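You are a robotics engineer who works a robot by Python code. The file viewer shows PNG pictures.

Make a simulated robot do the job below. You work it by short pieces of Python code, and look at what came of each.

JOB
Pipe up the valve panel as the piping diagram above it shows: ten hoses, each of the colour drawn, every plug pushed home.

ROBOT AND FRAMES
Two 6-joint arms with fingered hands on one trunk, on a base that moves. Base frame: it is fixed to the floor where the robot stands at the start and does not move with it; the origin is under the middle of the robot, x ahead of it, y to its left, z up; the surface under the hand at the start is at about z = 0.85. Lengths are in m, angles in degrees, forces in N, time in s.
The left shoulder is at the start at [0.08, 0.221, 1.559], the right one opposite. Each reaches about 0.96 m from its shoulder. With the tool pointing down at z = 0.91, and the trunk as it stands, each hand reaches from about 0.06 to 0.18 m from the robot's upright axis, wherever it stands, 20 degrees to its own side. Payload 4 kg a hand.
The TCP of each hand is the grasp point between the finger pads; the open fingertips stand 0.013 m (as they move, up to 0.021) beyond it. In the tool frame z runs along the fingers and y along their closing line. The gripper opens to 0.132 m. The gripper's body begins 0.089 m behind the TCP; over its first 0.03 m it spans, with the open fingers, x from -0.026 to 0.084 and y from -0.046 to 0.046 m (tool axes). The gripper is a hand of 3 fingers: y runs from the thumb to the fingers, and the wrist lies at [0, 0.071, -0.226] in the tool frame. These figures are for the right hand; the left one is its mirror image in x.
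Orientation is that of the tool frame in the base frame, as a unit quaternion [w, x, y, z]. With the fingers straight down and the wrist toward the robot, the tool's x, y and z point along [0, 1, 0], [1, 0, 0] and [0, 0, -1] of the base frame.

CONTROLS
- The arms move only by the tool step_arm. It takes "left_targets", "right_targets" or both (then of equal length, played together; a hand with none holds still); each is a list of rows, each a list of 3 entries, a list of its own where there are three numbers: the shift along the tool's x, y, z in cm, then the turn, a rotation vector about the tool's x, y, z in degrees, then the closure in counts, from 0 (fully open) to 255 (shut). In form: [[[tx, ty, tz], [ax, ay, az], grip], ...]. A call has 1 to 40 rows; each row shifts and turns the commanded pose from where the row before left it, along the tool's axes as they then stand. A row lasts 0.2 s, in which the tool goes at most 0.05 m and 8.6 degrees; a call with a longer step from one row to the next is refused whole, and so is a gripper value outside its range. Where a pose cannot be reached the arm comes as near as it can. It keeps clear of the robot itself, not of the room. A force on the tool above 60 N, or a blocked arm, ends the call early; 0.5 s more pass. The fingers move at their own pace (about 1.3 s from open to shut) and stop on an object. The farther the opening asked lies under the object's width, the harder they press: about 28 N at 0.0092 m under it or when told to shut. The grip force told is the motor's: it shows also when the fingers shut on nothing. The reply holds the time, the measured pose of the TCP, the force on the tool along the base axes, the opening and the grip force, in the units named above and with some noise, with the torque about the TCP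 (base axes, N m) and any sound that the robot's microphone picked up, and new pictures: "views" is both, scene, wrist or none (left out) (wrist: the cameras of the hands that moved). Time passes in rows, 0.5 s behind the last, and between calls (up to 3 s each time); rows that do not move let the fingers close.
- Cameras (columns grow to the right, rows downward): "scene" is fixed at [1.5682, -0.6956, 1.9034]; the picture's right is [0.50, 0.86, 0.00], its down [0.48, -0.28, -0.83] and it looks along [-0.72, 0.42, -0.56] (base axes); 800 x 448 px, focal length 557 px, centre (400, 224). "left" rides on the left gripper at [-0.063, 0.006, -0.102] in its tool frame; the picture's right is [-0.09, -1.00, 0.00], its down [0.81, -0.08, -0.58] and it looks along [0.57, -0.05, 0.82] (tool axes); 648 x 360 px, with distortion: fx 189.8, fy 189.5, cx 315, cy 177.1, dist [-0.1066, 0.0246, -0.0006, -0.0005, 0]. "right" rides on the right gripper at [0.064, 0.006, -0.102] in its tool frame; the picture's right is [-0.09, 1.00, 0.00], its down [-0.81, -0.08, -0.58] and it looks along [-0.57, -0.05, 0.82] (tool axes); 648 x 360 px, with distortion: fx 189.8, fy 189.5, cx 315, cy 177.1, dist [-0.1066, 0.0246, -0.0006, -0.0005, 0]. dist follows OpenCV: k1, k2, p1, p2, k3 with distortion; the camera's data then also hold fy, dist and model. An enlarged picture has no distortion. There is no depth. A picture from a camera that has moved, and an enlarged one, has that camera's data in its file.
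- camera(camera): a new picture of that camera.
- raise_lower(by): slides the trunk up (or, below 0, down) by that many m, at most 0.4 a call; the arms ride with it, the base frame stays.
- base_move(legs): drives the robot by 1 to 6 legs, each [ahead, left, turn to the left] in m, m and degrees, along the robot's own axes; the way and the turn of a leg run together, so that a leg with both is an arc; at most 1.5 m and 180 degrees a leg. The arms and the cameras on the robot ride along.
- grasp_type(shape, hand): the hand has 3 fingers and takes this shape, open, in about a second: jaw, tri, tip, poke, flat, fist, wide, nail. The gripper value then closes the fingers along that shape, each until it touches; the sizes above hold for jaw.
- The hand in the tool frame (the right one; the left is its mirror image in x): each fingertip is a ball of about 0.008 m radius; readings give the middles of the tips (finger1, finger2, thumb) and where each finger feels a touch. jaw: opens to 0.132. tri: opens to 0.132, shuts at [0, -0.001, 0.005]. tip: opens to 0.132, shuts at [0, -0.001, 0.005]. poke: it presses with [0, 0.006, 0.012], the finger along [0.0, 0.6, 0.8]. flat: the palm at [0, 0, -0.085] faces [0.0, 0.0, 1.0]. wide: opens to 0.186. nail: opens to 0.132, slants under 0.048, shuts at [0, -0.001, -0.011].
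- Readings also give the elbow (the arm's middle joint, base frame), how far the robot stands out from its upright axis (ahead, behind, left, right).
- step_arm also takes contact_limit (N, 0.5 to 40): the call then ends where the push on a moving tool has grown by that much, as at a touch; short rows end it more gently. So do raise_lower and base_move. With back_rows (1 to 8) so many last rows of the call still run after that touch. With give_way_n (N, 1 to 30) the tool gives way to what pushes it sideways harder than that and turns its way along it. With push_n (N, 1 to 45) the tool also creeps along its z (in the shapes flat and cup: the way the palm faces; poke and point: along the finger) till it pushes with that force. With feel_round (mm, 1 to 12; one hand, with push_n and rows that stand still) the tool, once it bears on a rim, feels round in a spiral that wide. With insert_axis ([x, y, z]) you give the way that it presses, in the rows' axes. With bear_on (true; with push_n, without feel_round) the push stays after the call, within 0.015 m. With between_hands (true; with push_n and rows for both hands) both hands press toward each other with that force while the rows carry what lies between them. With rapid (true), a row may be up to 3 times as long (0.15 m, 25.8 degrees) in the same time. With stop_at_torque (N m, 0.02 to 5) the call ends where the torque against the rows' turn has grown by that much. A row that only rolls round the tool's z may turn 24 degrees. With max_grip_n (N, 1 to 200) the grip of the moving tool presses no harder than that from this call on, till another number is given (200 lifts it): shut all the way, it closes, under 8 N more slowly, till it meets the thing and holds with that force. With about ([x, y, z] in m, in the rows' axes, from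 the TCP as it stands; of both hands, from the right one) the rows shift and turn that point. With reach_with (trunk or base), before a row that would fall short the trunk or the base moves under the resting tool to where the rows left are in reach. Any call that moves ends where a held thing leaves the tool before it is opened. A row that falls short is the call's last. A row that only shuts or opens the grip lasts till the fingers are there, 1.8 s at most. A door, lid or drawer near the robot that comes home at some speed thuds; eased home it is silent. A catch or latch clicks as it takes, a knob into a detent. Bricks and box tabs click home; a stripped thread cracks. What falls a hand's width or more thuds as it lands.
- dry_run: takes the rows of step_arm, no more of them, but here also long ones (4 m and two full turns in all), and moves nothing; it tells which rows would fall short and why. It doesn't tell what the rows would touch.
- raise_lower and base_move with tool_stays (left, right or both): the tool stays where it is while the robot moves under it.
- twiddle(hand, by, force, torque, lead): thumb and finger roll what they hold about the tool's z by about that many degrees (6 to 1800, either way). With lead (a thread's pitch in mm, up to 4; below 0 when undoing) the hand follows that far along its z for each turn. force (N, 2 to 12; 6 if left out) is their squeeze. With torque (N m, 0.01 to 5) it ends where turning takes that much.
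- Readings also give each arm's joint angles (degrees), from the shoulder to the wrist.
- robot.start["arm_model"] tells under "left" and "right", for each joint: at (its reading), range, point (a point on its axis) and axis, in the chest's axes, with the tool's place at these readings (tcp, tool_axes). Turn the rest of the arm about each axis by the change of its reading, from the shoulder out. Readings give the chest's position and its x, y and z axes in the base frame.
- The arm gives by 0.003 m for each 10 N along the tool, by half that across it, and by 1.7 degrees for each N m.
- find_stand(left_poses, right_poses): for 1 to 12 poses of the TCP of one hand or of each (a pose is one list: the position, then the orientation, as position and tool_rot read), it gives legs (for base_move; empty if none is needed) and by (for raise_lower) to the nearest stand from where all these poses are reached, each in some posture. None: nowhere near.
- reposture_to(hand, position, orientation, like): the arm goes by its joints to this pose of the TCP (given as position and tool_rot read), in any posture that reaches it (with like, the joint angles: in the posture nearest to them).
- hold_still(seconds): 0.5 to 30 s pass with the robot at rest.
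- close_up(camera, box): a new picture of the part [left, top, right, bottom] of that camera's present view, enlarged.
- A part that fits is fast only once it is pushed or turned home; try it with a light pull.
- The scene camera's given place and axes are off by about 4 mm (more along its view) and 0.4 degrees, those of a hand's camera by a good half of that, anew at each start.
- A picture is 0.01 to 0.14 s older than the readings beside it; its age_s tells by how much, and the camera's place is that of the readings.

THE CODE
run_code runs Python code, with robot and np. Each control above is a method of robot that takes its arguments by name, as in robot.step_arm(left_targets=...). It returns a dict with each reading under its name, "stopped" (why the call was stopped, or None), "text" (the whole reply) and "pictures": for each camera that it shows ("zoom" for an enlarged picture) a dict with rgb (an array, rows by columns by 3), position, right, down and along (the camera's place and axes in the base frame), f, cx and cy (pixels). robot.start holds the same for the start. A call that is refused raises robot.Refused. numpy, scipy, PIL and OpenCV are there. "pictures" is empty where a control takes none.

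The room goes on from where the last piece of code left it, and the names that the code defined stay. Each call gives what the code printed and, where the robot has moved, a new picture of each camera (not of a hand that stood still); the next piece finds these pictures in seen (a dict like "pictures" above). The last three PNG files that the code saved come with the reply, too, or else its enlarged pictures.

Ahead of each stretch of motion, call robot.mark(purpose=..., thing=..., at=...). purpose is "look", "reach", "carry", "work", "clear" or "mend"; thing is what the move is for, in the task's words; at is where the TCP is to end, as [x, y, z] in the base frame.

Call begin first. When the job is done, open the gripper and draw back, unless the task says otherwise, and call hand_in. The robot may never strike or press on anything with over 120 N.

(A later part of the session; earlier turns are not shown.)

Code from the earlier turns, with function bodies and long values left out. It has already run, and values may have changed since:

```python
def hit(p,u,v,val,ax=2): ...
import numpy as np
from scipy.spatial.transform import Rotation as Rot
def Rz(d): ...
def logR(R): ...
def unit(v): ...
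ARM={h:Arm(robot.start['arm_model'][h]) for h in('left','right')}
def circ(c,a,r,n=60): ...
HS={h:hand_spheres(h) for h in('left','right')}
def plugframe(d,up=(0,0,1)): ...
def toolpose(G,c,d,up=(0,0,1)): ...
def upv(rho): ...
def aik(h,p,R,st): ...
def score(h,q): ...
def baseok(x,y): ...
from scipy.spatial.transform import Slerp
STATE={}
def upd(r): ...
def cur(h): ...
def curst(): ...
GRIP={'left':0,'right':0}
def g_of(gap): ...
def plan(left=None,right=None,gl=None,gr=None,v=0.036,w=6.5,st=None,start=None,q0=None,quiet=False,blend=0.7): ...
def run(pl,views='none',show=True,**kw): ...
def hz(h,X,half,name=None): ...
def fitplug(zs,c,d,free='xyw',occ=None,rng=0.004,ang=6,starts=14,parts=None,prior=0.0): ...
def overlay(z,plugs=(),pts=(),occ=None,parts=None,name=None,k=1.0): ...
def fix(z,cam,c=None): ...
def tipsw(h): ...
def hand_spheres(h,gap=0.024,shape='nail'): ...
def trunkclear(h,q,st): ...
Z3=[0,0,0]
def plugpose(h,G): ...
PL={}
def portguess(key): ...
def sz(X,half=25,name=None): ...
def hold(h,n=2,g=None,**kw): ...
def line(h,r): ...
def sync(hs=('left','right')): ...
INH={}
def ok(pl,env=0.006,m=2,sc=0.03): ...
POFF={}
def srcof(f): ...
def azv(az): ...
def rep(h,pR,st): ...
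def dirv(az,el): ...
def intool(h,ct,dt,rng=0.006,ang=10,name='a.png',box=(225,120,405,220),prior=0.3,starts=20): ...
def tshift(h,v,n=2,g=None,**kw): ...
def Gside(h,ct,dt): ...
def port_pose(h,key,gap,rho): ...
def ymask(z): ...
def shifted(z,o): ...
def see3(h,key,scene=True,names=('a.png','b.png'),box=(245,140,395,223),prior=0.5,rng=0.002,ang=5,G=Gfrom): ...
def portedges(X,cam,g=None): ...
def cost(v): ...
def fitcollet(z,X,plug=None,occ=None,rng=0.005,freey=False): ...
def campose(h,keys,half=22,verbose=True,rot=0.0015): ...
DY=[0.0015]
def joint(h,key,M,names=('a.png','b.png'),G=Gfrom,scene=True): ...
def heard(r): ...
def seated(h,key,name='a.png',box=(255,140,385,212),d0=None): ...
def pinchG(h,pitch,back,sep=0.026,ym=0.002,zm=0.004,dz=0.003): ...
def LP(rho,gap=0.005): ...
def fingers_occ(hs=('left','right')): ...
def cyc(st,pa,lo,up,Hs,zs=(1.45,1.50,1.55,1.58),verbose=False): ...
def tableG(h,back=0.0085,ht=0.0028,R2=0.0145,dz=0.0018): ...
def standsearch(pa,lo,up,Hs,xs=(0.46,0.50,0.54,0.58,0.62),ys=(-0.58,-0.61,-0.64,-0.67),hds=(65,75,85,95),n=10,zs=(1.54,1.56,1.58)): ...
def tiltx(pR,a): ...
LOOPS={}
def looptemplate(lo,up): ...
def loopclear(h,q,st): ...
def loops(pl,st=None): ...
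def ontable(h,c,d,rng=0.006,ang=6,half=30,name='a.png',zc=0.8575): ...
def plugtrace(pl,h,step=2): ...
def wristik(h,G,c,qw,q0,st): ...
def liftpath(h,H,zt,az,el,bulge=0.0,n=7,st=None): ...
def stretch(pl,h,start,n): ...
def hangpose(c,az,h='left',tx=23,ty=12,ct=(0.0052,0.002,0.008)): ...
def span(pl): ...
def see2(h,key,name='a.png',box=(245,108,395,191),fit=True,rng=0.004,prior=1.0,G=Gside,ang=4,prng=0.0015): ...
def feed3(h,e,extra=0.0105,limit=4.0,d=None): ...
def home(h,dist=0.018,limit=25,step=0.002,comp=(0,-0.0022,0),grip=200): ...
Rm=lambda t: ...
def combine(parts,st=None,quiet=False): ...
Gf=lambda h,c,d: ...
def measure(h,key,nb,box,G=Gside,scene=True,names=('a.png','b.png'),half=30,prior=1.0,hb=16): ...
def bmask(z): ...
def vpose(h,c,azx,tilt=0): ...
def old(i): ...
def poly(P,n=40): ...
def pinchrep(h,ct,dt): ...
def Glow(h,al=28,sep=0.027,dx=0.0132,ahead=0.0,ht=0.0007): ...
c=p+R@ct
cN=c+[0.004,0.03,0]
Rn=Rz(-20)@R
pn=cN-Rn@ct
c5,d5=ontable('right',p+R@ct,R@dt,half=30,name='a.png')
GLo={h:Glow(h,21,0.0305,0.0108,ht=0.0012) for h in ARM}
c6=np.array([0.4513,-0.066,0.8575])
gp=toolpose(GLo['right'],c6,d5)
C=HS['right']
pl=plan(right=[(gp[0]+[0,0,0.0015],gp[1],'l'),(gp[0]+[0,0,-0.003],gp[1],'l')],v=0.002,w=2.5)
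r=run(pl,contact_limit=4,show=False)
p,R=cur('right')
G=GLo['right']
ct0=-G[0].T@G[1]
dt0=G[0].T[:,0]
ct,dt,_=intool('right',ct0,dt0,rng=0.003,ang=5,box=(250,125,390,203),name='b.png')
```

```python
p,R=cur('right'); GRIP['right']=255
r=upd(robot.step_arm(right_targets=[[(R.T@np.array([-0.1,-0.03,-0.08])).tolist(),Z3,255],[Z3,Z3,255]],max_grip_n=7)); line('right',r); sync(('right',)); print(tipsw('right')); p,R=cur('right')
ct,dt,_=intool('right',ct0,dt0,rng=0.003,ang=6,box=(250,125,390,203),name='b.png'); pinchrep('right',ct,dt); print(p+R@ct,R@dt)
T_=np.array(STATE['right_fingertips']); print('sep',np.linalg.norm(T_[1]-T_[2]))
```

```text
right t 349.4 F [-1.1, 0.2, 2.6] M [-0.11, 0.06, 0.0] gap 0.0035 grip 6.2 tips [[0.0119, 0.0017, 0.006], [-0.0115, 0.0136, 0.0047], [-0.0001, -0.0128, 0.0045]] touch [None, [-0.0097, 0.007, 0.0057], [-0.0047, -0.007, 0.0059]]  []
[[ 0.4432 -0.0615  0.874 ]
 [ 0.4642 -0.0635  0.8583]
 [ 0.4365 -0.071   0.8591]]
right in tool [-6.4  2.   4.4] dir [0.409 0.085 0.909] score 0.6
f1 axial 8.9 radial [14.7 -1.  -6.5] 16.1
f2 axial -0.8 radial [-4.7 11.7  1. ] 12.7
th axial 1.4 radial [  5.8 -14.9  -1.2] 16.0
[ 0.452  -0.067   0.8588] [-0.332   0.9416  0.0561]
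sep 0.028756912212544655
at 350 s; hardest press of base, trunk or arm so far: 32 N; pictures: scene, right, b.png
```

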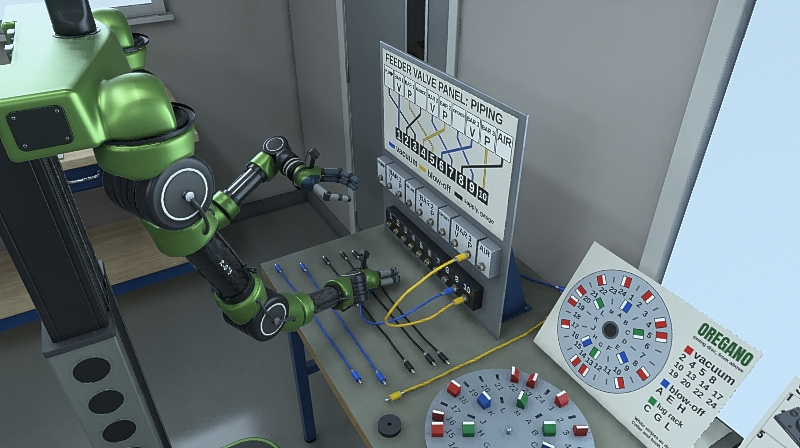

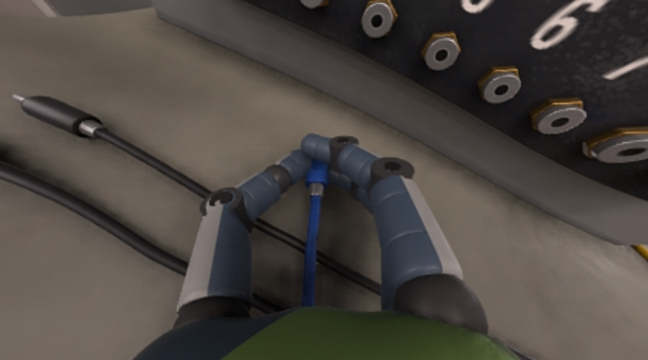

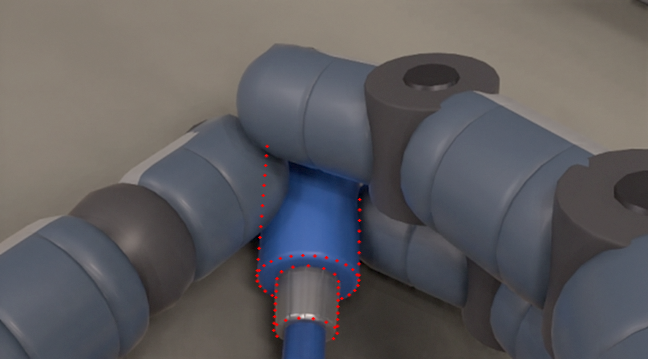

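```python
robot.mark(purpose='carry',thing='blue hose plug to OPENER',at=(portguess('U6')-[0,0.02,0]).tolist())
def sep(h):
    T_=np.array(STATE[h+'_fingertips']); return round(np.linalg.norm(T_[1]-T_[2])*1e3,1),round(np.linalg.norm(T_[0]-T_[2])*1e3,1)
r=tshift('right',R.T@np.array([0,-0.002,0.012]),2,max_grip_n=15); line('right',r); print(sep('right'))
ct,dt,_=intool('right',(-0.007,0,0.005),dt0,rng=0.002,ang=6,box=(260,135,380,202),name='a.png'); pinchrep('right',ct,dt)
r=tshift('right',R.T@np.array([0,-0.002,0.008]),2,max_grip_n=200); line('right',r); print(sep('right'))
ct,dt,_=intool('right',(-0.007,0,0.005),dt0,rng=0.002,ang=6,box=(260,135,380,202),name='b.png'); pinchrep('right',ct,dt)
sync(('right',)); p,R=cur('right'); z=sz(p,14,'c.png')
```

```text
right t 350.7 F [0.2, -0.3, -0.3] M [-0.03, 0.01, 0.04] gap 0.0026 grip 6.5 tips [[0.0123, -0.0012, 0.0042], [-0.0122, 0.0148, 0.0059], [-0.0003, -0.0087, 0.0034]] touch [None, [-0.0104, 0.0094, 0.0062], [-0.001, -0.0041, 0.0042]]  []
(np.float64(26.5), np.float64(14.7))
right in tool [-8.   2.5  5. ] dir [0.482 0.085 0.872] score 0.63
f1 axial 8.8 radial [16.1 -4.5 -8.4] 18.7
f2 axial -0.2 radial [-4.1 12.3  1.1] 13.0
th axial 1.4 radial [  7.  -11.3  -2.8] 13.6
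right t 351.8 F [-0.1, 0.0, -0.2] M [0.0, 0.02, 0.01] gap 0.0028 grip 13.0 tips [[0.0119, -0.0016, 0.0034], [-0.0122, 0.0148, 0.0059], [0.0002, -0.0079, 0.0035]] touch [None, [-0.0111, 0.0087, 0.0058], [-0.0012, -0.0033, 0.0039]]  []
(np.float64(26.0), np.float64(13.3))
right in tool [-8.3  2.9  5.2] dir [0.503 0.078 0.861] score 0.59
f1 axial 8.2 radial [16.  -5.2 -8.9] 19.0
f2 axial -0.5 radial [-3.7 11.9  1.1] 12.5
th axial 1.9 radial [  7.5 -11.   -3.4] 13.7
at 352 s; hardest press of base, trunk or arm so far: 32 N; pictures: scene, right, a.png, b.png, c.png
```

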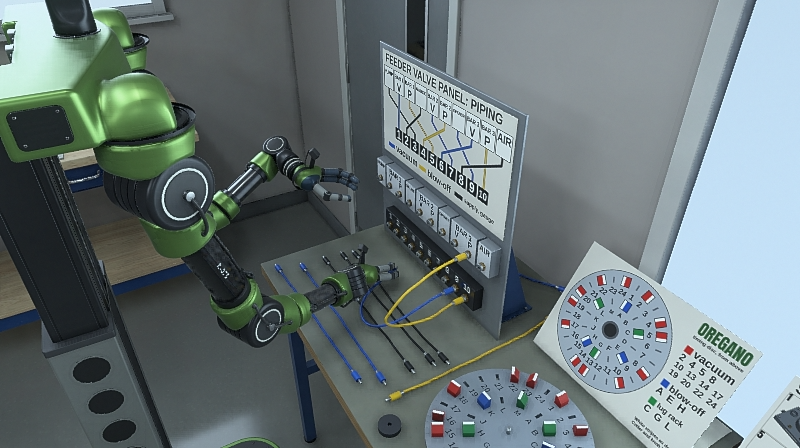

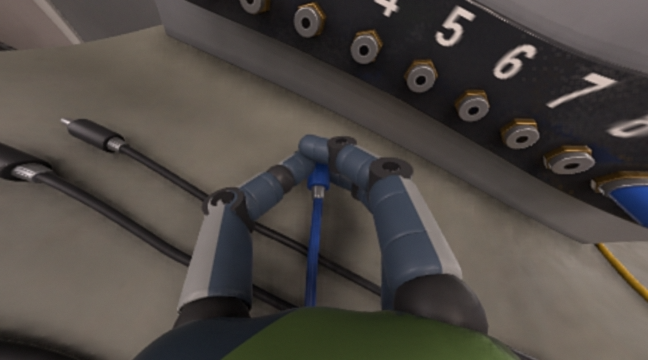

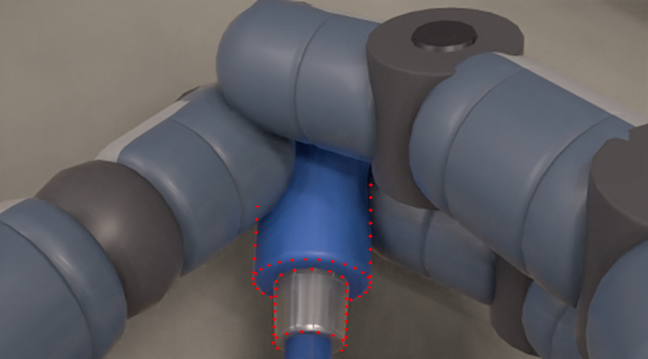

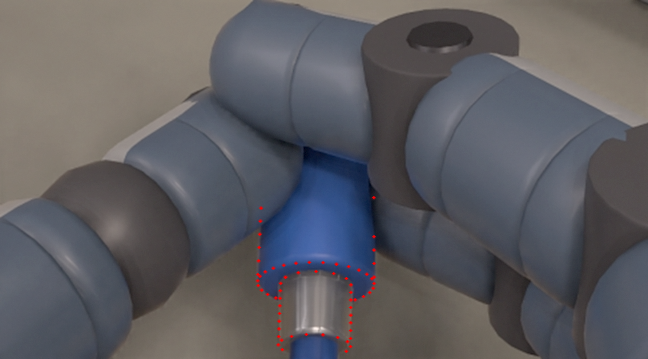

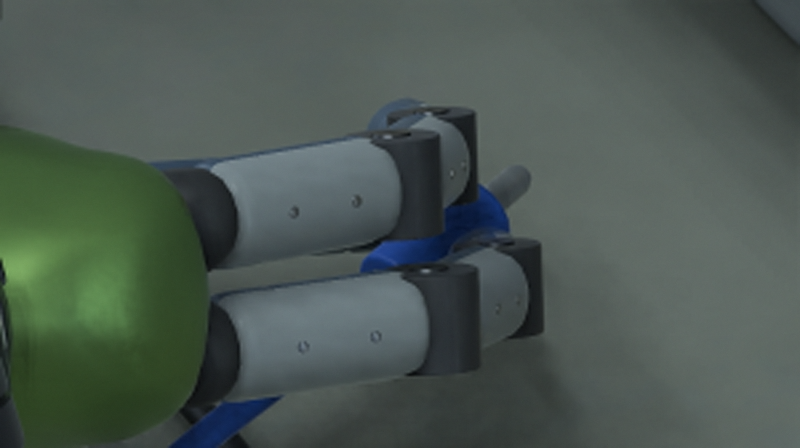

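```python
ct,dt,_=intool('right',ct,dt,rng=0.002,ang=6,box=(260,135,380,202),name='b.png'); pinchrep('right',ct,dt)
sync(); p,R=cur('right'); occ=fingers_occ(('right',))
zq=fix(robot.close_up(camera='right',box=[260,135,380,202])['pictures']['zoom'],'right'); zl=fix(hz('left',p,30),'left'); zs=fix(sz(p,14),'scene')
overlay(zl,[(p+R@ct,R@dt)],[tipsw('right')],name='a.png'); overlay(zs,[(p+R@ct,R@dt)],[tipsw('right')],name='c.png')
def Gs2(h,ct,dt):
    F=plugframe(dt,(1,0.3,0) if h=='right' else (-1,0.3,0)); return F.T,-F.T@np.array(ct)
INH['right']=Gs2('right',ct,dt); HS['right']=hand_spheres('right',0.008,'jaw'); st=curst()
for rho in(-20,0,20,40): 
    pR=port_pose('right','U6',-0.014,rho); print(rho,rep('right',pR,st),loopclear('right',aik('right',*pR,st)[0],st))
print(POFF,DY)
```

```text
right in tool [-8.   3.   4.9] dir [0.509 0.082 0.857] score 0.62
f1 axial 8.4 radial [15.6 -5.3 -8.7] 18.6
f2 axial -0.4 radial [-4.1 11.8  1.3] 12.5
th axial 2.0 radial [  7.1 -11.1  -3.2] 13.6
-20 [-10, 10, 98, 48, -56, 64] m48/J2 env 0.010 U6 tr 0.13 (0.07, 'L9', 5, 37)
0 [-16, 13, 99, 26, -62, 68] m47/J2 env 0.012 U6 tr 0.14 (0.083, 'L9', 4, 39)
20 [-22, 15, 97, 5, -69, 69] m46/J4 env 0.012 U6 tr 0.14 (0.091, 'L9', 2, 40)
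40 [-28, 18, 91, -13, -74, 67] m41/J4 env 0.010 U6 tr 0.15 (0.093, 'L9', 0, 43)
{'L8': array([ 0.0013,  0.0005, -0.0005]), 'U6': array([-0.0007,  0.0003, -0.0003])} [0.0003]
at 352 s; hardest press of base, trunk or arm so far: 32 N; pictures: b.png, a.png, c.png
```

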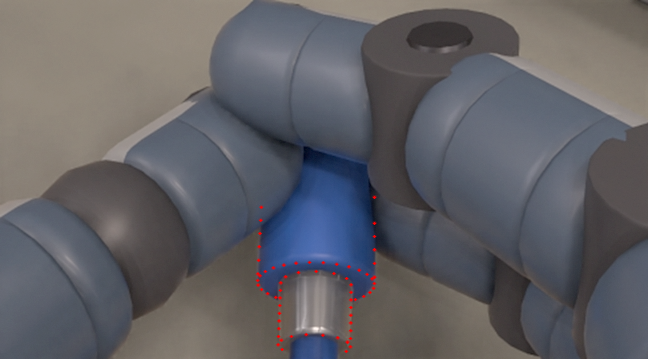

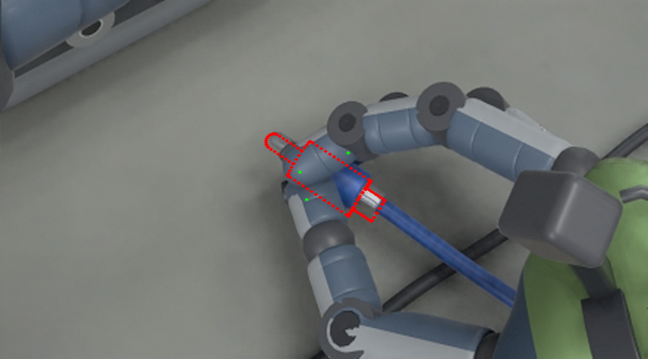

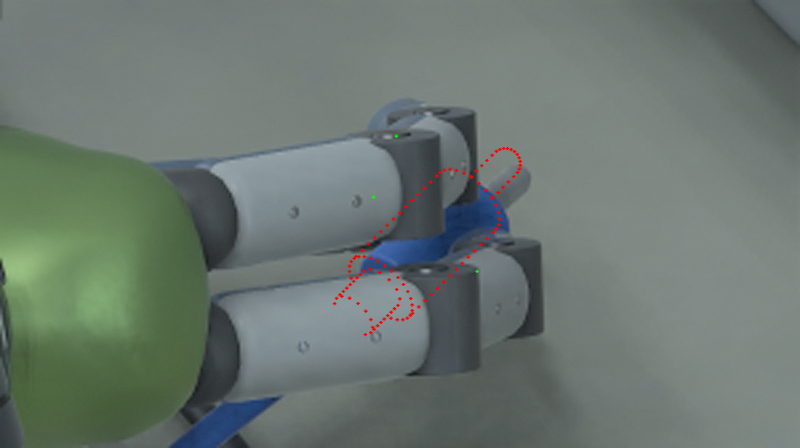

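```python
c_,d_,s_=fitplug([zq,zs,zl],p+R@np.array([-0.008,0.003,0.005]),R@unit([0.37,0.085,0.925]),'xyzwp',occ=occ,rng=0.002,ang=4,starts=30); print(R.T@(c_-p)*1e3,R.T@d_,s_)
INH['right']=Gs2('right',(-0.008,0.0028,0.005),unit([0.37,0.085,0.925]))
tR=port_pose('right','U6',0.014,5)
pl=plan(right=[(p+[0.02,-0.015,0.06],Rz(-5)@R,'l'),(tR[0]+[-0.025,-0.018,-0.02],tR[1],'l'),(tR[0],tR[1],'l')],v=0.032,w=6); ok(pl); loops(pl); plugtrace(pl,'right',2)
```

```text
[-9.9651  3.0404  7.1512] [0.4574 0.0844 0.8852] 0.45810690398771575
right 10 rows {'margin': (42.8, 9, 'J2'), 'env': (0.029, 0, 15, 'table'), 'trunk': 0.078, 'jump': 10} end [-18.   5. 104.  25. -56.  60.]
arm-arm (0.082, 4)
right loops (0.082, 'L8', 25, 0) row 0 [82, 97, 111, 117, 122, 128, 114, 99, 87, 83]
[ 0.455 -0.073  0.884] d [-0.31  0.95  0.02]
[ 0.475 -0.084  0.934] d [-0.23  0.97  0.01]
[ 0.512 -0.077  0.984] d [-0.14  0.99  0.01]
[ 0.552 -0.068  1.033] d [-0.04  1.    0.  ]
[ 0.589 -0.05   1.07 ] d [-0.  1. -0.]
at 352 s; hardest press of base, trunk or arm so far: 32 N; pictures: none, as the robot has not moved
```

```python
r=run(pl,show=False); line('right',r); print(sep('right')); sync()
X=portguess('U6'); c,d,F=plugpose('right',INH['right']); occ=fingers_occ(('right',))
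zq=fix(robot.close_up(camera='right',box=[245,105,395,188])['pictures']['zoom'],'right'); zl=fix(hz('left',X-[0,0.02,0],30),'left'); zs=fix(sz(X-[0,0.02,0],12),'scene')
for z_,n_ in((zq,'a.png'),(zl,'b.png'),(zs,'c.png')): overlay(z_,[(c,d)],[circ(X,(0,1,0),0.0065),circ(X,(0,1,0),0.003,20),tipsw('right')],occ=occ,name=n_)
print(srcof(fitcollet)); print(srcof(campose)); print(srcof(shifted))
```

```text
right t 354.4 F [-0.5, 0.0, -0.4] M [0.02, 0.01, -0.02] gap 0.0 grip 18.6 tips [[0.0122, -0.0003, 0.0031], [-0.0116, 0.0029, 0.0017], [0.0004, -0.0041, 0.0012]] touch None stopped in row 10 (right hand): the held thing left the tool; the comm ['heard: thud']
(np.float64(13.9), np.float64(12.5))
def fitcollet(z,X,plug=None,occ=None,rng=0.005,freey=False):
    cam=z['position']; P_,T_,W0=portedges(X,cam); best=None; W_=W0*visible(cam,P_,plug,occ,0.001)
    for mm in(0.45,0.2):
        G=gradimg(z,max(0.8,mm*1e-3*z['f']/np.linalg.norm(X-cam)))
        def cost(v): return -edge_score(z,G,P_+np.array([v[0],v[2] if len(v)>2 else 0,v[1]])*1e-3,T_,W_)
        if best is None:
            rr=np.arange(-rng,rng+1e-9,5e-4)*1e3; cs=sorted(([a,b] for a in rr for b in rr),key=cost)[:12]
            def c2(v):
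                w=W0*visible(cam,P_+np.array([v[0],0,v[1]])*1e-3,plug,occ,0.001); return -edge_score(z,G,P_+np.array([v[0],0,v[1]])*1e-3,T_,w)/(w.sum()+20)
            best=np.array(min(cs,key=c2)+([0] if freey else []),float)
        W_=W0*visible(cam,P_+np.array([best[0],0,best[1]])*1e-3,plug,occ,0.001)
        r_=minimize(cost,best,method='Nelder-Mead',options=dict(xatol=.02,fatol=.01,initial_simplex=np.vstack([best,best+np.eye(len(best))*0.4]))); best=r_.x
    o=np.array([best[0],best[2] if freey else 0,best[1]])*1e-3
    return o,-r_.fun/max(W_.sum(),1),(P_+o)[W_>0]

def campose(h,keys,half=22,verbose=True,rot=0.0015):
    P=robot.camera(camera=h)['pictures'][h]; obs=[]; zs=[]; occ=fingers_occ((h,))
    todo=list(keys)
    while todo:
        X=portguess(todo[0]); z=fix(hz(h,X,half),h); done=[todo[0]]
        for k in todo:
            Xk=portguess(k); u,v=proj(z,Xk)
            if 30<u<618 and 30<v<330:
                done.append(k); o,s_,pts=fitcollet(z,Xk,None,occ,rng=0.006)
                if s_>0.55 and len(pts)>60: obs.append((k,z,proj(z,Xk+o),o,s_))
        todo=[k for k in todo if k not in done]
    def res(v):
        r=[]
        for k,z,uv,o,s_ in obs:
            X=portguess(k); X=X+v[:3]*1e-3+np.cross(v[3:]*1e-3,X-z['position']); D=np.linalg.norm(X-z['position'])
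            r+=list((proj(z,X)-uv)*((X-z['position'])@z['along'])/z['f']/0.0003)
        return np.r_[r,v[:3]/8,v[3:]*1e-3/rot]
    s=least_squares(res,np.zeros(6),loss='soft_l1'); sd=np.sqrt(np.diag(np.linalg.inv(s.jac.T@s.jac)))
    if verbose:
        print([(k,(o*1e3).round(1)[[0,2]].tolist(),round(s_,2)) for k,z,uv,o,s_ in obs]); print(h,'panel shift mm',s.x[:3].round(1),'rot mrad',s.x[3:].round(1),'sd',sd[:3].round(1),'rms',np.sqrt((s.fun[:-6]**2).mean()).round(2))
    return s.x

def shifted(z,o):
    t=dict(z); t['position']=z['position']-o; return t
at 354 s; hardest press of base, trunk or arm so far: 32 N; pictures: scene, right, a.png, b.png, c.png
```

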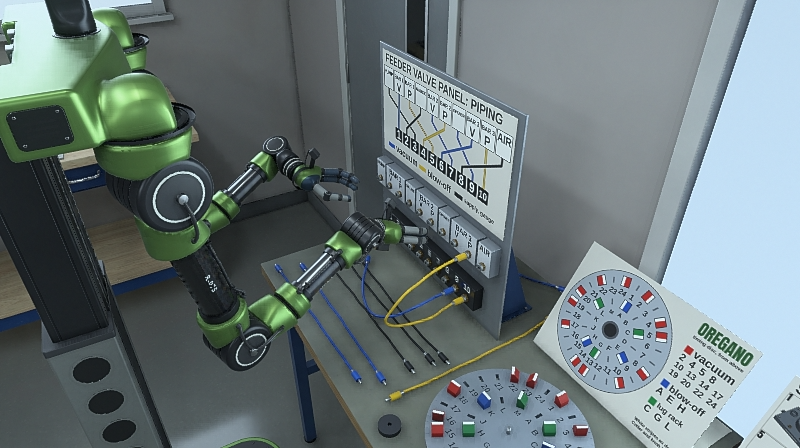

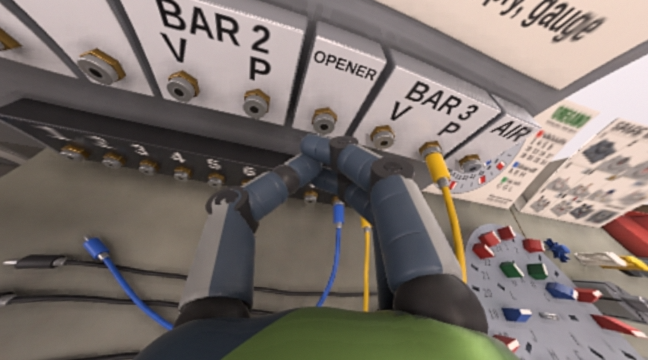

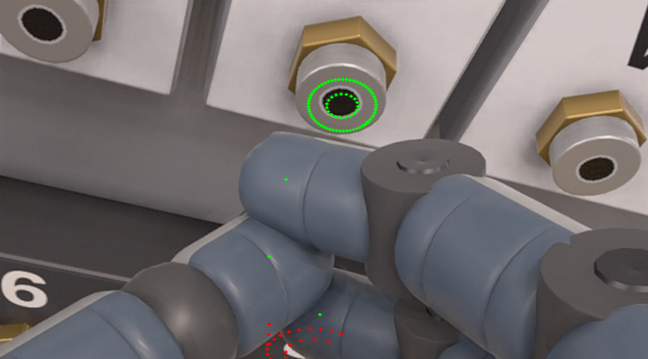

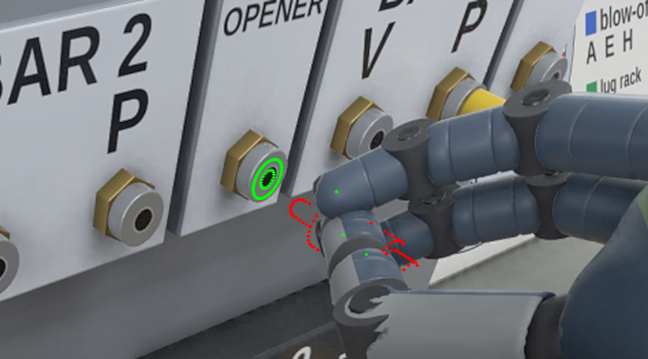

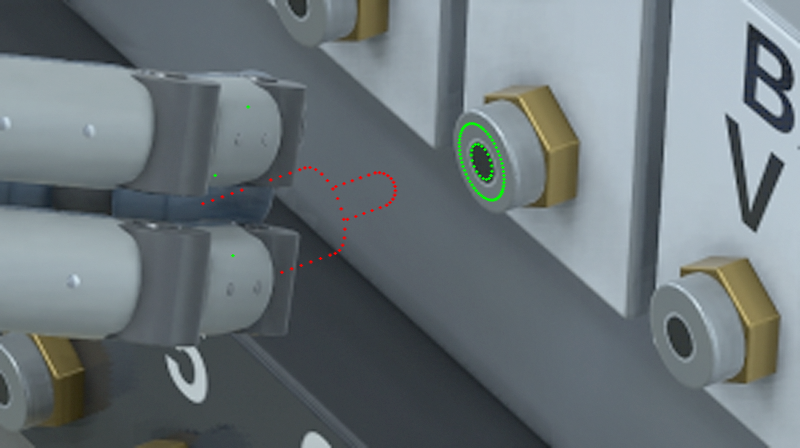

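```python
P=fix(robot.camera(camera='right')['pictures']['right'],'right'); g=hit(P,96,250,0.8575,2); print(g)
zq=fix(hz('right',g,40),'right'); zs=fix(sz(g+[0.07,-0.04,0],40),'scene'); zl=fix(hz('left',g,40),'left')
best_=max((fitplug([zq,zs],g,azv(a),'xyw',occ=None,rng=0.008,ang=10,starts=10) for a in(110,125,140)),key=lambda t:t[2]); print(best_)
cL,dL=best_[:2]; print(np.degrees(np.arctan2(dL[1],dL[0])))
overlay(zq,[(cL,dL)],name='a.png'); overlay(zs,[(cL,dL)],name='b.png'); overlay(zl,[(cL,dL)],name='c.png')
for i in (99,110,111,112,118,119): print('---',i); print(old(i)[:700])
```

```text
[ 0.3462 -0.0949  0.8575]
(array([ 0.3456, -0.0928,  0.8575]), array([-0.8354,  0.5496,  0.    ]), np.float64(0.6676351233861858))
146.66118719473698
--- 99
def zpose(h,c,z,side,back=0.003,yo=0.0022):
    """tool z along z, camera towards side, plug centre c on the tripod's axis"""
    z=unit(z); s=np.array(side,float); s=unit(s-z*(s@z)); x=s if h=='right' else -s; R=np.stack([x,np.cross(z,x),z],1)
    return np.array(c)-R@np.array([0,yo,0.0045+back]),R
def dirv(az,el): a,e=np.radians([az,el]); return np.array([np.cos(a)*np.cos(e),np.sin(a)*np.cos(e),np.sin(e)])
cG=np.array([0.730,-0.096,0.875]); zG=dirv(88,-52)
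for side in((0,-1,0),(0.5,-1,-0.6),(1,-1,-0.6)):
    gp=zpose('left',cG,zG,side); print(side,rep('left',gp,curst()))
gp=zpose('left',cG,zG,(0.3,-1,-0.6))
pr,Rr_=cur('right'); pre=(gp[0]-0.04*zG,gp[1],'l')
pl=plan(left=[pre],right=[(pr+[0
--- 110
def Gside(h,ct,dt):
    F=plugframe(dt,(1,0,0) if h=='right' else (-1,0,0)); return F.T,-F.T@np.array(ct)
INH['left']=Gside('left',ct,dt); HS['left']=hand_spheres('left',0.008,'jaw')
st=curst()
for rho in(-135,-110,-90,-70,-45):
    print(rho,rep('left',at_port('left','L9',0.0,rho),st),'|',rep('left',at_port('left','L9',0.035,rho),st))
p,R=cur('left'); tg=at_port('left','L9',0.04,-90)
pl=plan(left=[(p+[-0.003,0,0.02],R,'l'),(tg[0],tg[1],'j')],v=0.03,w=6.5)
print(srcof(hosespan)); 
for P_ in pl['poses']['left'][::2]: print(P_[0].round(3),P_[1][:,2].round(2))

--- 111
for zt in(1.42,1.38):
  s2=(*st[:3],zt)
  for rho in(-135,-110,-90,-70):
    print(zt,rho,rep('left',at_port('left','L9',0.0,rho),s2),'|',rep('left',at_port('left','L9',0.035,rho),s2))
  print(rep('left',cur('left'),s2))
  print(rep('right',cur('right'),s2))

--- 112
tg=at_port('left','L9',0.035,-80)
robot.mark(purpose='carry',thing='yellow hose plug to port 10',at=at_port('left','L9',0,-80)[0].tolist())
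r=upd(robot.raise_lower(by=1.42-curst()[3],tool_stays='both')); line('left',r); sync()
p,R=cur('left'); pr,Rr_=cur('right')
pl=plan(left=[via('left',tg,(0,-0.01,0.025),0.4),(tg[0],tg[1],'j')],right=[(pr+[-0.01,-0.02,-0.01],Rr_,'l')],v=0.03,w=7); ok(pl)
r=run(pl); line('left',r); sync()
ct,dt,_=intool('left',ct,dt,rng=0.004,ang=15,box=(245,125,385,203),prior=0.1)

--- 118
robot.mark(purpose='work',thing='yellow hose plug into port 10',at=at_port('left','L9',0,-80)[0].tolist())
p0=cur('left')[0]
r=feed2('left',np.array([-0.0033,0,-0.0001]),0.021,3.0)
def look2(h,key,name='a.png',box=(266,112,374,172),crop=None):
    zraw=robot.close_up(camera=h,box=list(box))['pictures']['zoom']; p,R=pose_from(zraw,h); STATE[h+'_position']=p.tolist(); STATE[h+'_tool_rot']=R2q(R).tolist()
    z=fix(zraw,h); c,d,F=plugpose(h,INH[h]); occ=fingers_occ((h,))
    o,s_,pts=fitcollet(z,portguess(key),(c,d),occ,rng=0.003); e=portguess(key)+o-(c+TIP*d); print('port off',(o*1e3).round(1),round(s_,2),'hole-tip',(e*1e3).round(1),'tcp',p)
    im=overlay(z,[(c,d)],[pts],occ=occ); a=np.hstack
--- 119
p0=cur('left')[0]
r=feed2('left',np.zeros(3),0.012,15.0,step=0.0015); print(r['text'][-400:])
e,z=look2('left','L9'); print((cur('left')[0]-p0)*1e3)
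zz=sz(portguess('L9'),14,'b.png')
at 354 s; hardest press of base, trunk or arm so far: 32 N; pictures: a.png, b.png, c.png
```

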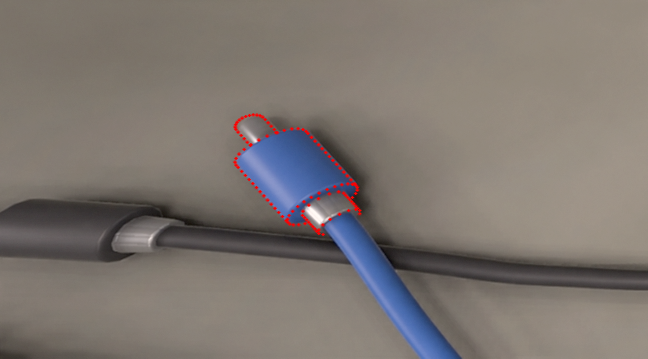

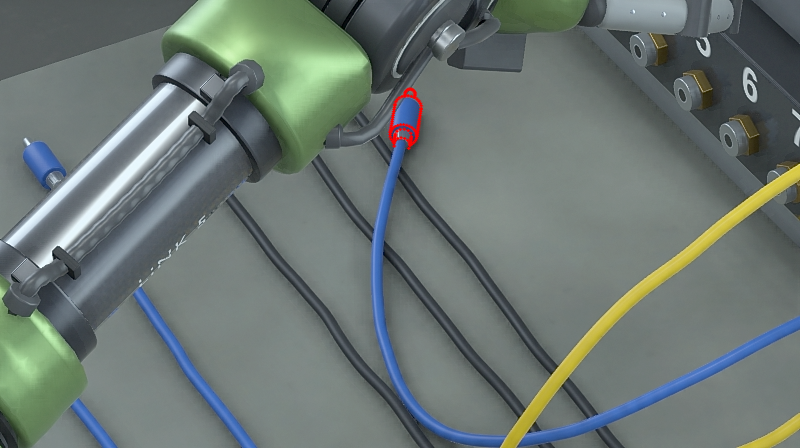

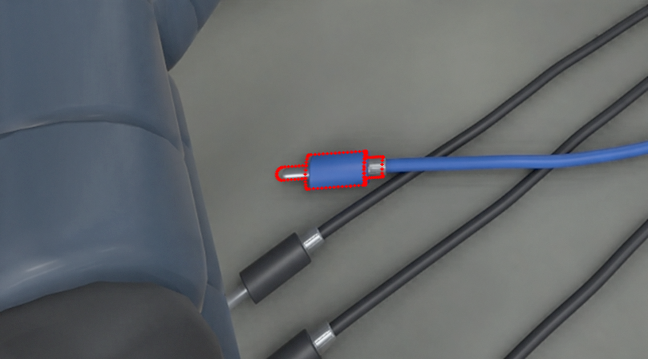

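```python
st=curst(); 
for h in ARM: HS[h]=hand_spheres(h,0.018,'jaw')
for h in ARM:
  for al,dx in((21,0.0108),(30,0.009),(40,0.009)):
    G=Glow(h,al,0.0305,dx,ht=0.002)
    print(h,al,'pick',rep(h,toolpose(G,cL,dL),st))
    for az in(180,210,240): print('     edge',az,rep(h,toolpose(G,(0.6,-0.43,0.87),azv(az)),st))
for h in ARM:
    for x in(0.55,0.62,0.68):
      for tl in(0,20,35):
        pR=hangpose((x,-0.425,0.81),90,h); Rt=Rot.from_rotvec(np.radians(-tl)*np.array([1.,0,0])).as_matrix(); c=np.array([x,-0.425,0.81])
        print(h,x,tl,rep(h,(c+Rt@(pR[0]-c),Rt@pR[1]),st))
```

```text
left 21 pick [-23, 11, 59, -67, -38, 173] m0/J5 env 0.003 table tr 0.12
     edge 180 [-72, 36, 21, -47, -97, -137] m18/J4 env 0.017 table tr 0.08
     edge 210 none
     edge 240 none
left 30 pick [-21, 9, 66, -52, -37, 164] m7/J5 env 0.007 table tr 0.11
     edge 180 [-71, 24, 48, -48, -101, -140] m13/J4 env 0.023 table tr 0.07
     edge 210 [-61, 37, 25, -35, -106, -120] m8/J4 env 0.020 table tr 0.13
     edge 240 none
left 40 pick [-17, 9, 73, -31, -40, 149] m22/J5 env 0.011 table tr 0.11
     edge 180 [-70, 16, 64, -45, -100, -141] m14/J4 env 0.026 table tr 0.05
     edge 210 [-61, 24, 53, -36, -110, -123] m4/J4 env 0.024 table tr 0.10
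     edge 240 [-51, 26, 50, -23, -119, -103] m-4/J4 env 0.026 table tr 0.13
right 21 pick none
     edge 180 [10, -14, 88, 39, -122, -48] m-6/J4 env 0.030 table tr 0.02
     edge 210 [-2, 0, 75, 23, -131, -67] m-16/J4 env 0.026 table tr 0.08
     edge 240 [-14, 12, 60, 3, -132, -89] m-17/J4 env 0.026 table tr 0.13
right 30 pick none
     edge 180 [6, -15, 94, 37, -122, -36] m-7/J4 env 0.032 table tr 0.02
     edge 210 [-4, -2, 82, 21, -132, -57] m-17/J4 env 0.029 table tr 0.07
     edge 240 [-16, 8, 71, 1, -134, -82] m-19/J4 env 0.029 table tr 0.11
right 40 pick none
     edge 180 [0, -17, 101, 33, -122, -27] m-6/J4 env 0.035 table tr 0.02
     edge 210 [-8, -5, 91, 17, -132, -50] m-16/J4 env 0.033 table tr 0.05
     edge 240 [-19, 3, 81, -2, -134, -77] m-18/J4 env 0.033 table tr 0.09
left 0.55 0 [-64, -14, 98, -31, -101, -20] m13/J4 env 0.026 table tr 0.07
left 0.55 20 [-50, -8, 95, -20, -108, -40] m7/J4 env 0.013 table tr 0.05
left 0.55 35 [-43, -2, 87, -13, -114, -51] m1/J4 env 0.003 table tr 0.05
left 0.62 0 [-69, -4, 89, -29, -104, -16] m10/J4 env 0.026 table tr 0.05
left 0.62 20 [-57, 1, 86, -17, -109, -33] m5/J4 env 0.013 table tr 0.04
left 0.62 35 [-50, 7, 78, -9, -114, -43] m1/J4 env 0.003 table tr 0.06
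left 0.68 0 [-71, 5, 79, -28, -105, -13] m10/J4 env 0.026 table tr 0.03
left 0.68 20 [-61, 9, 76, -15, -109, -29] m6/J4 env 0.013 table tr 0.05
left 0.68 35 [-54, 15, 67, -7, -112, -38] m3/J4 env 0.002 table tr 0.09
right 0.55 0 [-61, -18, 101, -32, -98, -25] m17/J4 env 0.026 table tr 0.07
right 0.55 20 [-48, -11, 98, -21, -105, -45] m9/J4 env 0.013 table tr 0.06
right 0.55 35 [-40, -4, 90, -15, -112, -57] m2/J4 env 0.003 table tr 0.05
right 0.62 0 [-51, -26, 107, -34, -90, -32] m25/J4 env 0.026 table tr 0.09
right 0.62 20 [-37, -18, 104, -24, -100, -55] m14/J4 env 0.014 table tr 0.07
right 0.62 35 [-30, -10, 96, -20, -109, -67] m5/J4 env 0.003 table tr 0.05
right 0.68 0 [-37, -32, 110, -36, -80, -42] m33/J1 env 0.026 table tr 0.09
right 0.68 20 [-25, -22, 107, -27, -94, -66] m21/J4 env 0.014 table tr 0.07
right 0.68 35 [-20, -13, 99, -24, -105, -77] m9/J4 env 0.003 table tr 0.04
at 354 s; hardest press of base, trunk or arm so far: 32 N; pictures: none, as the robot has not moved
```

```python
def GH(h,tx=23,ty=12,ct=(0.0052,0.002,0.008)):
    sg=1 if h=='right' else -1; return Gside(h,(sg*ct[0],ct[1],ct[2]),unit([sg*np.tan(np.radians(tx)),-np.tan(np.radians(ty)),1]))
GP={h:Gside(h,((1 if h=='right' else -1)*0.0045,0.003,0.0077),unit([(1 if h=='right' else -1)*0.26,-0.275,0.925])) for h in ARM}
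def sc1(h,pR,s,trunk=True):
    q=aik(h,pR[0],pR[1],s)
    if not q: return -99
    v=score(h,q[0])
    if trunk and v>0: v=min(v,trunkclear(h,q[0],s)*400)
    return v
def stage(items,b,zs=(1.2,1.27,1.34,1.41,1.485,1.56)):
    """items: list of (hand,[alternative poses]); best trunk height"""
    return max((round(min(max(sc1(h,pR,(*b,z)) for pR in alts) for h,alts in items)),z) for z in zs)
hR,hL='right','left'
def pp_(G,key,rho,gap=0.013): return toolpose(G,portguess(key)-[0,gap,0],(0,1,0),upv(rho))
G30=Glow(hR,30,0.0305,0.0105,ht=0.002)
S={'loose':[(hR,[toolpose(G30,cL,dL)]),(hR,[toolpose(G30,(x,-0.43,0.87),azv(az)) for az in(165,180) for x in(0.6,0.66)])],
 'edge':[(hR,[toolpose(GH(hR),(0.64,-0.425,0.81),dirv(-90,-el),dirv(-90,90-el))]) for el in(60,90)],
 'U6':[(hR,[pp_(GP[hR],'U6',r_) for r_ in(0,35,70)])],
 'k3':[(hR,[toolpose(G30,PL['k3a'][0],(-1,0,0))]),(hR,[toolpose(G30,(0.125,-0.14,0.86),(-1,0,0))]),(hR,[toolpose(GH(hR),(0.125,-0.14,0.85),dirv(180,-20))])],
 'L7':[(hR,[pp_(GP[hR],'L7',70)]),(hL,[pp_(GP[hL],'U9',r_) for r_ in(-40,-10,20)])]}
res=[]
for x in np.arange(0.3,0.61,0.05):
  for y in(-0.72,-0.68,-0.64,-0.60,-0.565):
    if not baseok(x,y): continue
    for hd in(85,95,105,115,125):
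        v={k:stage(S[k],(x,y,hd)) for k in S}; res.append((min(v[k][0] for k in('loose','edge','U6')),min(v[k][0] for k in('k3','L7')),(round(x,2),y,hd),v))
for key in(lambda t:min(t[0],t[1]),lambda t:t[0],lambda t:t[1]):
    for t in sorted(res,key=key,reverse=True)[:5]: print(t)
    print()
```

```text
(12, 10, (np.float64(0.6), -0.6, 95), {'loose': (23, 1.485), 'edge': (12, 1.56), 'U6': (22, 1.56), 'k3': (10, 1.27), 'L7': (23, 1.485)})
(14, 6, (np.float64(0.6), -0.6, 85), {'loose': (24, 1.485), 'edge': (14, 1.56), 'U6': (24, 1.56), 'k3': (6, 1.2), 'L7': (28, 1.485)})
(6, 20, (np.float64(0.6), -0.6, 115), {'loose': (9, 1.56), 'edge': (6, 1.56), 'U6': (20, 1.56), 'k3': (20, 1.41), 'L7': (20, 1.34)})
(14, 5, (np.float64(0.6), -0.64, 95), {'loose': (14, 1.485), 'edge': (16, 1.56), 'U6': (28, 1.56), 'k3': (5, 1.2), 'L7': (30, 1.485)})
(3, 7, (np.float64(0.55), -0.6, 85), {'loose': (3, 1.485), 'edge': (15, 1.56), 'U6': (21, 1.56), 'k3': (7, 1.27), 'L7': (24, 1.485)})

(15, -99, (np.float64(0.6), -0.64, 85), {'loose': (15, 1.485), 'edge': (16, 1.56), 'U6': (33, 1.56), 'k3': (-99, 1.56), 'L7': (30, 1.41)})
(14, 5, (np.float64(0.6), -0.64, 95), {'loose': (14, 1.485), 'edge': (16, 1.56), 'U6': (28, 1.56), 'k3': (5, 1.2), 'L7': (30, 1.485)})
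(14, 6, (np.float64(0.6), -0.6, 85), {'loose': (24, 1.485), 'edge': (14, 1.56), 'U6': (24, 1.56), 'k3': (6, 1.2), 'L7': (28, 1.485)})
(12, 10, (np.float64(0.6), -0.6, 95), {'loose': (23, 1.485), 'edge': (12, 1.56), 'U6': (22, 1.56), 'k3': (10, 1.27), 'L7': (23, 1.485)})
(11, -99, (np.float64(0.6), -0.68, 95), {'loose': (11, 1.485), 'edge': (17, 1.56), 'U6': (34, 1.56), 'k3': (-99, 1.56), 'L7': (32, 1.41)})

(-16, 21, (np.float64(0.5), -0.565, 105), {'loose': (5, 1.56), 'edge': (-16, 1.56), 'U6': (25, 1.56), 'k3': (21, 1.485), 'L7': (25, 1.41)})
(6, 20, (np.float64(0.6), -0.6, 115), {'loose': (9, 1.56), 'edge': (6, 1.56), 'U6': (20, 1.56), 'k3': (20, 1.41), 'L7': (20, 1.34)})
(-7, 20, (np.float64(0.6), -0.565, 115), {'loose': (8, 1.56), 'edge': (-7, 1.56), 'U6': (26, 1.56), 'k3': (21, 1.41), 'L7': (20, 1.56)})
(-8, 19, (np.float64(0.55), -0.565, 115), {'loose': (9, 1.56), 'edge': (-8, 1.56), 'U6': (26, 1.56), 'k3': (22, 1.485), 'L7': (19, 1.485)})
(-2, 18, (np.float64(0.55), -0.565, 105), {'loose': (7, 1.56), 'edge': (-2, 1.56), 'U6': (26, 1.56), 'k3': (18, 1.41), 'L7': (26, 1.41)})
at 354 s; hardest press of base, trunk or arm so far: 32 N; pictures: none, as the robot has not moved
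```

```python
S['loose']=[(hR,[toolpose(G30,cL,dL)])]
S['edge']=[(hR,[toolpose(GH(hR),(0.67,-0.425,0.805),dirv(-90,-el),dirv(-90,90-el))]) for el in(65,90)]+[(hR,[toolpose(G30,(0.67,-0.425,0.805),(0,-0.2,-1),-azv(az)) for az in(45,70)])]
S['hang']=[(hR,[toolpose(GP[hR],(0.42,-0.14,1.34),dirv(az,10)) for az in(100,120)]),(hL,[hangpose((0.44,-0.21,0.88),az,hL) for az in(60,90,110)])]
res=[]
for x in np.arange(0.52,0.69,0.04):
  for y in(-0.66,-0.63,-0.60):
    for hd in(92,98,104,110,116):
        v={k:stage(S[k],(x,y,hd),zs=(1.3,1.36,1.42,1.485,1.53,1.575)) for k in S}; res.append((min(v[k][0] for k in('loose','edge','U6')),min(v[k][0] for k in('k3','L7','hang')),(round(float(x),2),y,hd),v))
for key in(lambda t:min(t[0],t[1]),lambda t:t[0],lambda t:t[1]):
    for t in sorted(res,key=key,reverse=True)[:5]: print(t)
    print()
```

```text
(9, 8, (0.56, -0.66, 98), {'loose': (43, 1.42), 'edge': (9, 1.575), 'U6': (27, 1.575), 'k3': (8, 1.3), 'L7': (25, 1.485), 'hang': (10, 1.575)})
(8, 9, (0.56, -0.63, 92), {'loose': (44, 1.42), 'edge': (8, 1.575), 'U6': (25, 1.575), 'k3': (9, 1.3), 'L7': (27, 1.485), 'hang': (11, 1.575)})
(7, 7, (0.56, -0.63, 98), {'loose': (46, 1.485), 'edge': (7, 1.575), 'U6': (22, 1.575), 'k3': (8, 1.3), 'L7': (24, 1.485), 'hang': (7, 1.575)})
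(14, 6, (0.52, -0.66, 92), {'loose': (40, 1.42), 'edge': (14, 1.575), 'U6': (26, 1.575), 'k3': (6, 1.3), 'L7': (25, 1.42), 'hang': (8, 1.575)})
(8, 6, (0.56, -0.66, 104), {'loose': (45, 1.485), 'edge': (8, 1.575), 'U6': (24, 1.575), 'k3': (7, 1.3), 'L7': (21, 1.42), 'hang': (6, 1.575)})

(14, 6, (0.52, -0.66, 92), {'loose': (40, 1.42), 'edge': (14, 1.575), 'U6': (26, 1.575), 'k3': (6, 1.3), 'L7': (25, 1.42), 'hang': (8, 1.575)})
(12, 4, (0.52, -0.66, 98), {'loose': (44, 1.485), 'edge': (12, 1.575), 'U6': (24, 1.575), 'k3': (8, 1.36), 'L7': (21, 1.42), 'hang': (4, 1.575)})
(11, -99, (0.56, -0.66, 92), {'loose': (44, 1.42), 'edge': (11, 1.575), 'U6': (30, 1.575), 'k3': (-99, 1.575), 'L7': (28, 1.42), 'hang': (13, 1.575)})
(10, 1, (0.52, -0.66, 104), {'loose': (45, 1.485), 'edge': (10, 1.575), 'U6': (20, 1.575), 'k3': (9, 1.36), 'L7': (18, 1.42), 'hang': (1, 1.575)})
(10, 5, (0.52, -0.63, 92), {'loose': (45, 1.485), 'edge': (10, 1.575), 'U6': (22, 1.575), 'k3': (6, 1.36), 'L7': (22, 1.485), 'hang': (5, 1.575)})

(1, 16, (0.68, -0.6, 116), {'loose': (40, 1.485), 'edge': (1, 1.575), 'U6': (22, 1.575), 'k3': (17, 1.3), 'L7': (25, 1.53), 'hang': (16, 1.575)})
(2, 14, (0.64, -0.6, 104), {'loose': (43, 1.485), 'edge': (2, 1.575), 'U6': (23, 1.575), 'k3': (14, 1.3), 'L7': (29, 1.53), 'hang': (15, 1.575)})
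(3, 13, (0.64, -0.63, 110), {'loose': (45, 1.485), 'edge': (3, 1.575), 'U6': (24, 1.575), 'k3': (14, 1.3), 'L7': (25, 1.53), 'hang': (13, 1.575)})
(3, 12, (0.6, -0.6, 98), {'loose': (45, 1.485), 'edge': (3, 1.575), 'U6': (21, 1.575), 'k3': (12, 1.3), 'L7': (27, 1.53), 'hang': (12, 1.575)})
(2, 12, (0.64, -0.6, 110), {'loose': (42, 1.485), 'edge': (2, 1.575), 'U6': (21, 1.575), 'k3': (14, 1.3), 'L7': (26, 1.53), 'hang': (12, 1.575)})
at 354 s; hardest press of base, trunk or arm so far: 32 N; pictures: none, as the robot has not moved
```

```python
b=curst()[:3]
for z in(1.38,1.41,1.44,1.46):
    s=(*b,z); print(z)
    for al in(30,40): print('  pick',al,rep(hR,toolpose(Glow(hR,al,0.0305,0.0105,ht=0.002),cL,dL),s))
    for el in(55,70,90): print('  edge',el,rep(hR,toolpose(GH(hR),(0.69,-0.425,0.805),dirv(-90,-el),dirv(-90,90-el)),s))
    for az in(30,50,70): print('  release',az,rep(hR,toolpose(G30,(0.69,-0.425,0.81),unit((0,-0.3,-1)),-azv(az)),s))
    print('  U6',[sc1(hR,pp_(GP[hR],'U6',r_),s).round() for r_ in(0,35,70)])
```

```text
1.38
  pick 30 [-26, 26, 60, 54, -77, 10] m37/J4 env 0.006 table tr 0.19
  pick 40 [-27, 30, 59, 47, -83, 20] m31/J4 env 0.009 table tr 0.21
  edge 55 [-18, -14, 116, -27, -119, -86] m-4/J4 env 0.003 table tr 0.04
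  edge 70 [-23, -24, 124, -28, -107, -75] m7/J4 env 0.014 table tr 0.07
  edge 90 [-34, -36, 129, -35, -90, -53] m18/J2 env 0.027 table tr 0.09
  release 30 [-42, -8, 103, -40, -146, -30] m-31/J4 env 0.005 table tr 0.05
  release 50 [-46, -15, 112, -46, -135, -44] m-19/J4 env 0.020 table tr 0.07
  release 70 [-47, -24, 120, -46, -119, -56] m-3/J4 env 0.031 table tr 0.08
  U6 [np.float64(25.0), np.float64(29.0), np.float64(34.0)]
1.41
  pick 30 [-26, 28, 53, 55, -74, 5] m41/J4 env 0.006 table tr 0.20
  pick 40 [-27, 31, 52, 48, -79, 16] m35/J4 env 0.009 table tr 0.21
  edge 55 [-18, -15, 112, -26, -115, -84] m0/J4 env 0.003 table tr 0.04
  edge 70 [-23, -24, 120, -28, -103, -73] m12/J4 env 0.014 table tr 0.07
  edge 90 [-34, -36, 123, -35, -86, -50] m23/J2 env 0.027 table tr 0.09
  release 30 [-42, -8, 98, -36, -142, -25] m-27/J4 env 0.005 table tr 0.05
  release 50 [-46, -15, 107, -43, -131, -40] m-16/J4 env 0.020 table tr 0.07
  release 70 [-47, -24, 115, -45, -115, -52] m0/J4 env 0.031 table tr 0.08
  U6 [np.float64(23.0), np.float64(32.0), np.float64(38.0)]
1.44
  pick 30 [-26, 30, 44, 57, -70, -1] m41/J2 env 0.006 table tr 0.21
  pick 40 [-27, 33, 43, 49, -75, 11] m40/J4 env 0.009 table tr 0.22
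  edge 55 [-18, -15, 106, -25, -110, -81] m4/J4 env 0.003 table tr 0.04
  edge 70 [-23, -24, 114, -27, -98, -70] m16/J4 env 0.014 table tr 0.07
  edge 90 [-34, -35, 118, -36, -82, -47] m29/J2 env 0.027 table tr 0.09
  release 30 [-42, -7, 92, -33, -138, -20] m-23/J4 env 0.005 table tr 0.05
  release 50 [-46, -15, 101, -40, -127, -36] m-12/J4 env 0.020 table tr 0.07
  release 70 [-47, -23, 110, -43, -112, -48] m3/J4 env 0.031 table tr 0.08
  U6 [np.float64(18.0), np.float64(30.0), np.float64(37.0)]
1.46
  pick 30 [-26, 33, 35, 59, -67, -6] m32/J2 env 0.006 table tr 0.23
  pick 40 [-27, 36, 35, 50, -71, 6] m33/J2 env 0.009 table tr 0.24
  edge 55 [-18, -14, 103, -24, -107, -80] m7/J4 env 0.003 table tr 0.04
  edge 70 [-23, -23, 111, -27, -95, -69] m19/J4 env 0.014 table tr 0.07
  edge 90 [-34, -34, 114, -36, -80, -46] m31/J1 env 0.027 table tr 0.09
  release 30 [-42, -7, 88, -31, -135, -18] m-20/J4 env 0.005 table tr 0.05
  release 50 [-46, -14, 97, -38, -125, -33] m-9/J4 env 0.020 table tr 0.07
  release 70 [-47, -22, 106, -42, -109, -46] m5/J4 env 0.031 table tr 0.08
  U6 [np.float64(15.0), np.float64(27.0), np.float64(35.0)]
at 354 s; hardest press of base, trunk or arm so far: 32 N; pictures: none, as the robot has not moved
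```

```python
LOOPS['L8']=poly([(0.55,-0.2,0.859),(0.61,-0.185,0.867),(0.655,-0.14,0.905),(0.665,-0.09,0.928),(0.665,-0.01,0.934)])
robot.mark(purpose='mend',thing='fallen plug of the blue hose for OPENER',at=toolpose(G30,cL,dL)[0].tolist())
r=upd(robot.raise_lower(by=1.452-curst()[3])); sync(); print(curst())
G30=Glow(hR,30,0.0305,0.0095,ht=0.002); HS[hR]=hand_spheres(hR,0.024,'jaw')
gp=toolpose(G30,cL,dL); pre=(gp[0]+[0,0,0.026]-0.008*dL,gp[1]); p,R=cur(hR)
mid=((p+pre[0])/2+[0,-0.03,0.0],Slerp([0,1],Rot.from_matrix([R,pre[1]]))(0.5).as_matrix(),'l')
pl=plan(right=[mid,(*pre,'l')],gr=g_of(0.022),v=0.036,w=7); ok(pl); loops(pl)
r=run(pl,show=False); line(hR,r); sync((hR,))
c2,d2=ontable(hR,cL,dL,half=30,name='a.png')
```

```text
(np.float64(0.5302381205439141), np.float64(-0.7160977008557573), np.float64(88.37258651287908), np.float64(1.4539))
right 11 rows {'margin': (42.7, 10, 'J4'), 'env': (0.032, 10, 15, 'table'), 'trunk': 0.088, 'jump': 10} end [-25.  27.  50.  57. -72.   3.]
arm-arm (0.051, 6)
right loops (0.075, 'L9', 4, 35) row 0 [75, 91, 108, 102, 97, 90, 84, 86, 94, 96, 97]
right t 358.9 F [0.4, 0.6, -0.7] M [0.0, -0.01, -0.02] gap 0.0216 grip 0.0 tips [[0.0123, 0.0197, 0.0041], [-0.0113, 0.019, 0.0051], [0.0, -0.0187, 0.004]] touch None  []
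plug [ 0.3449 -0.0934  0.8575] [-0.8409  0.5412  0.    ] 0.67 | free z [ 0.3445 -0.0928  0.8557] 0.67
at 359 s; hardest press of base, trunk or arm so far: 32 N; pictures: scene, right, left, a.png
```

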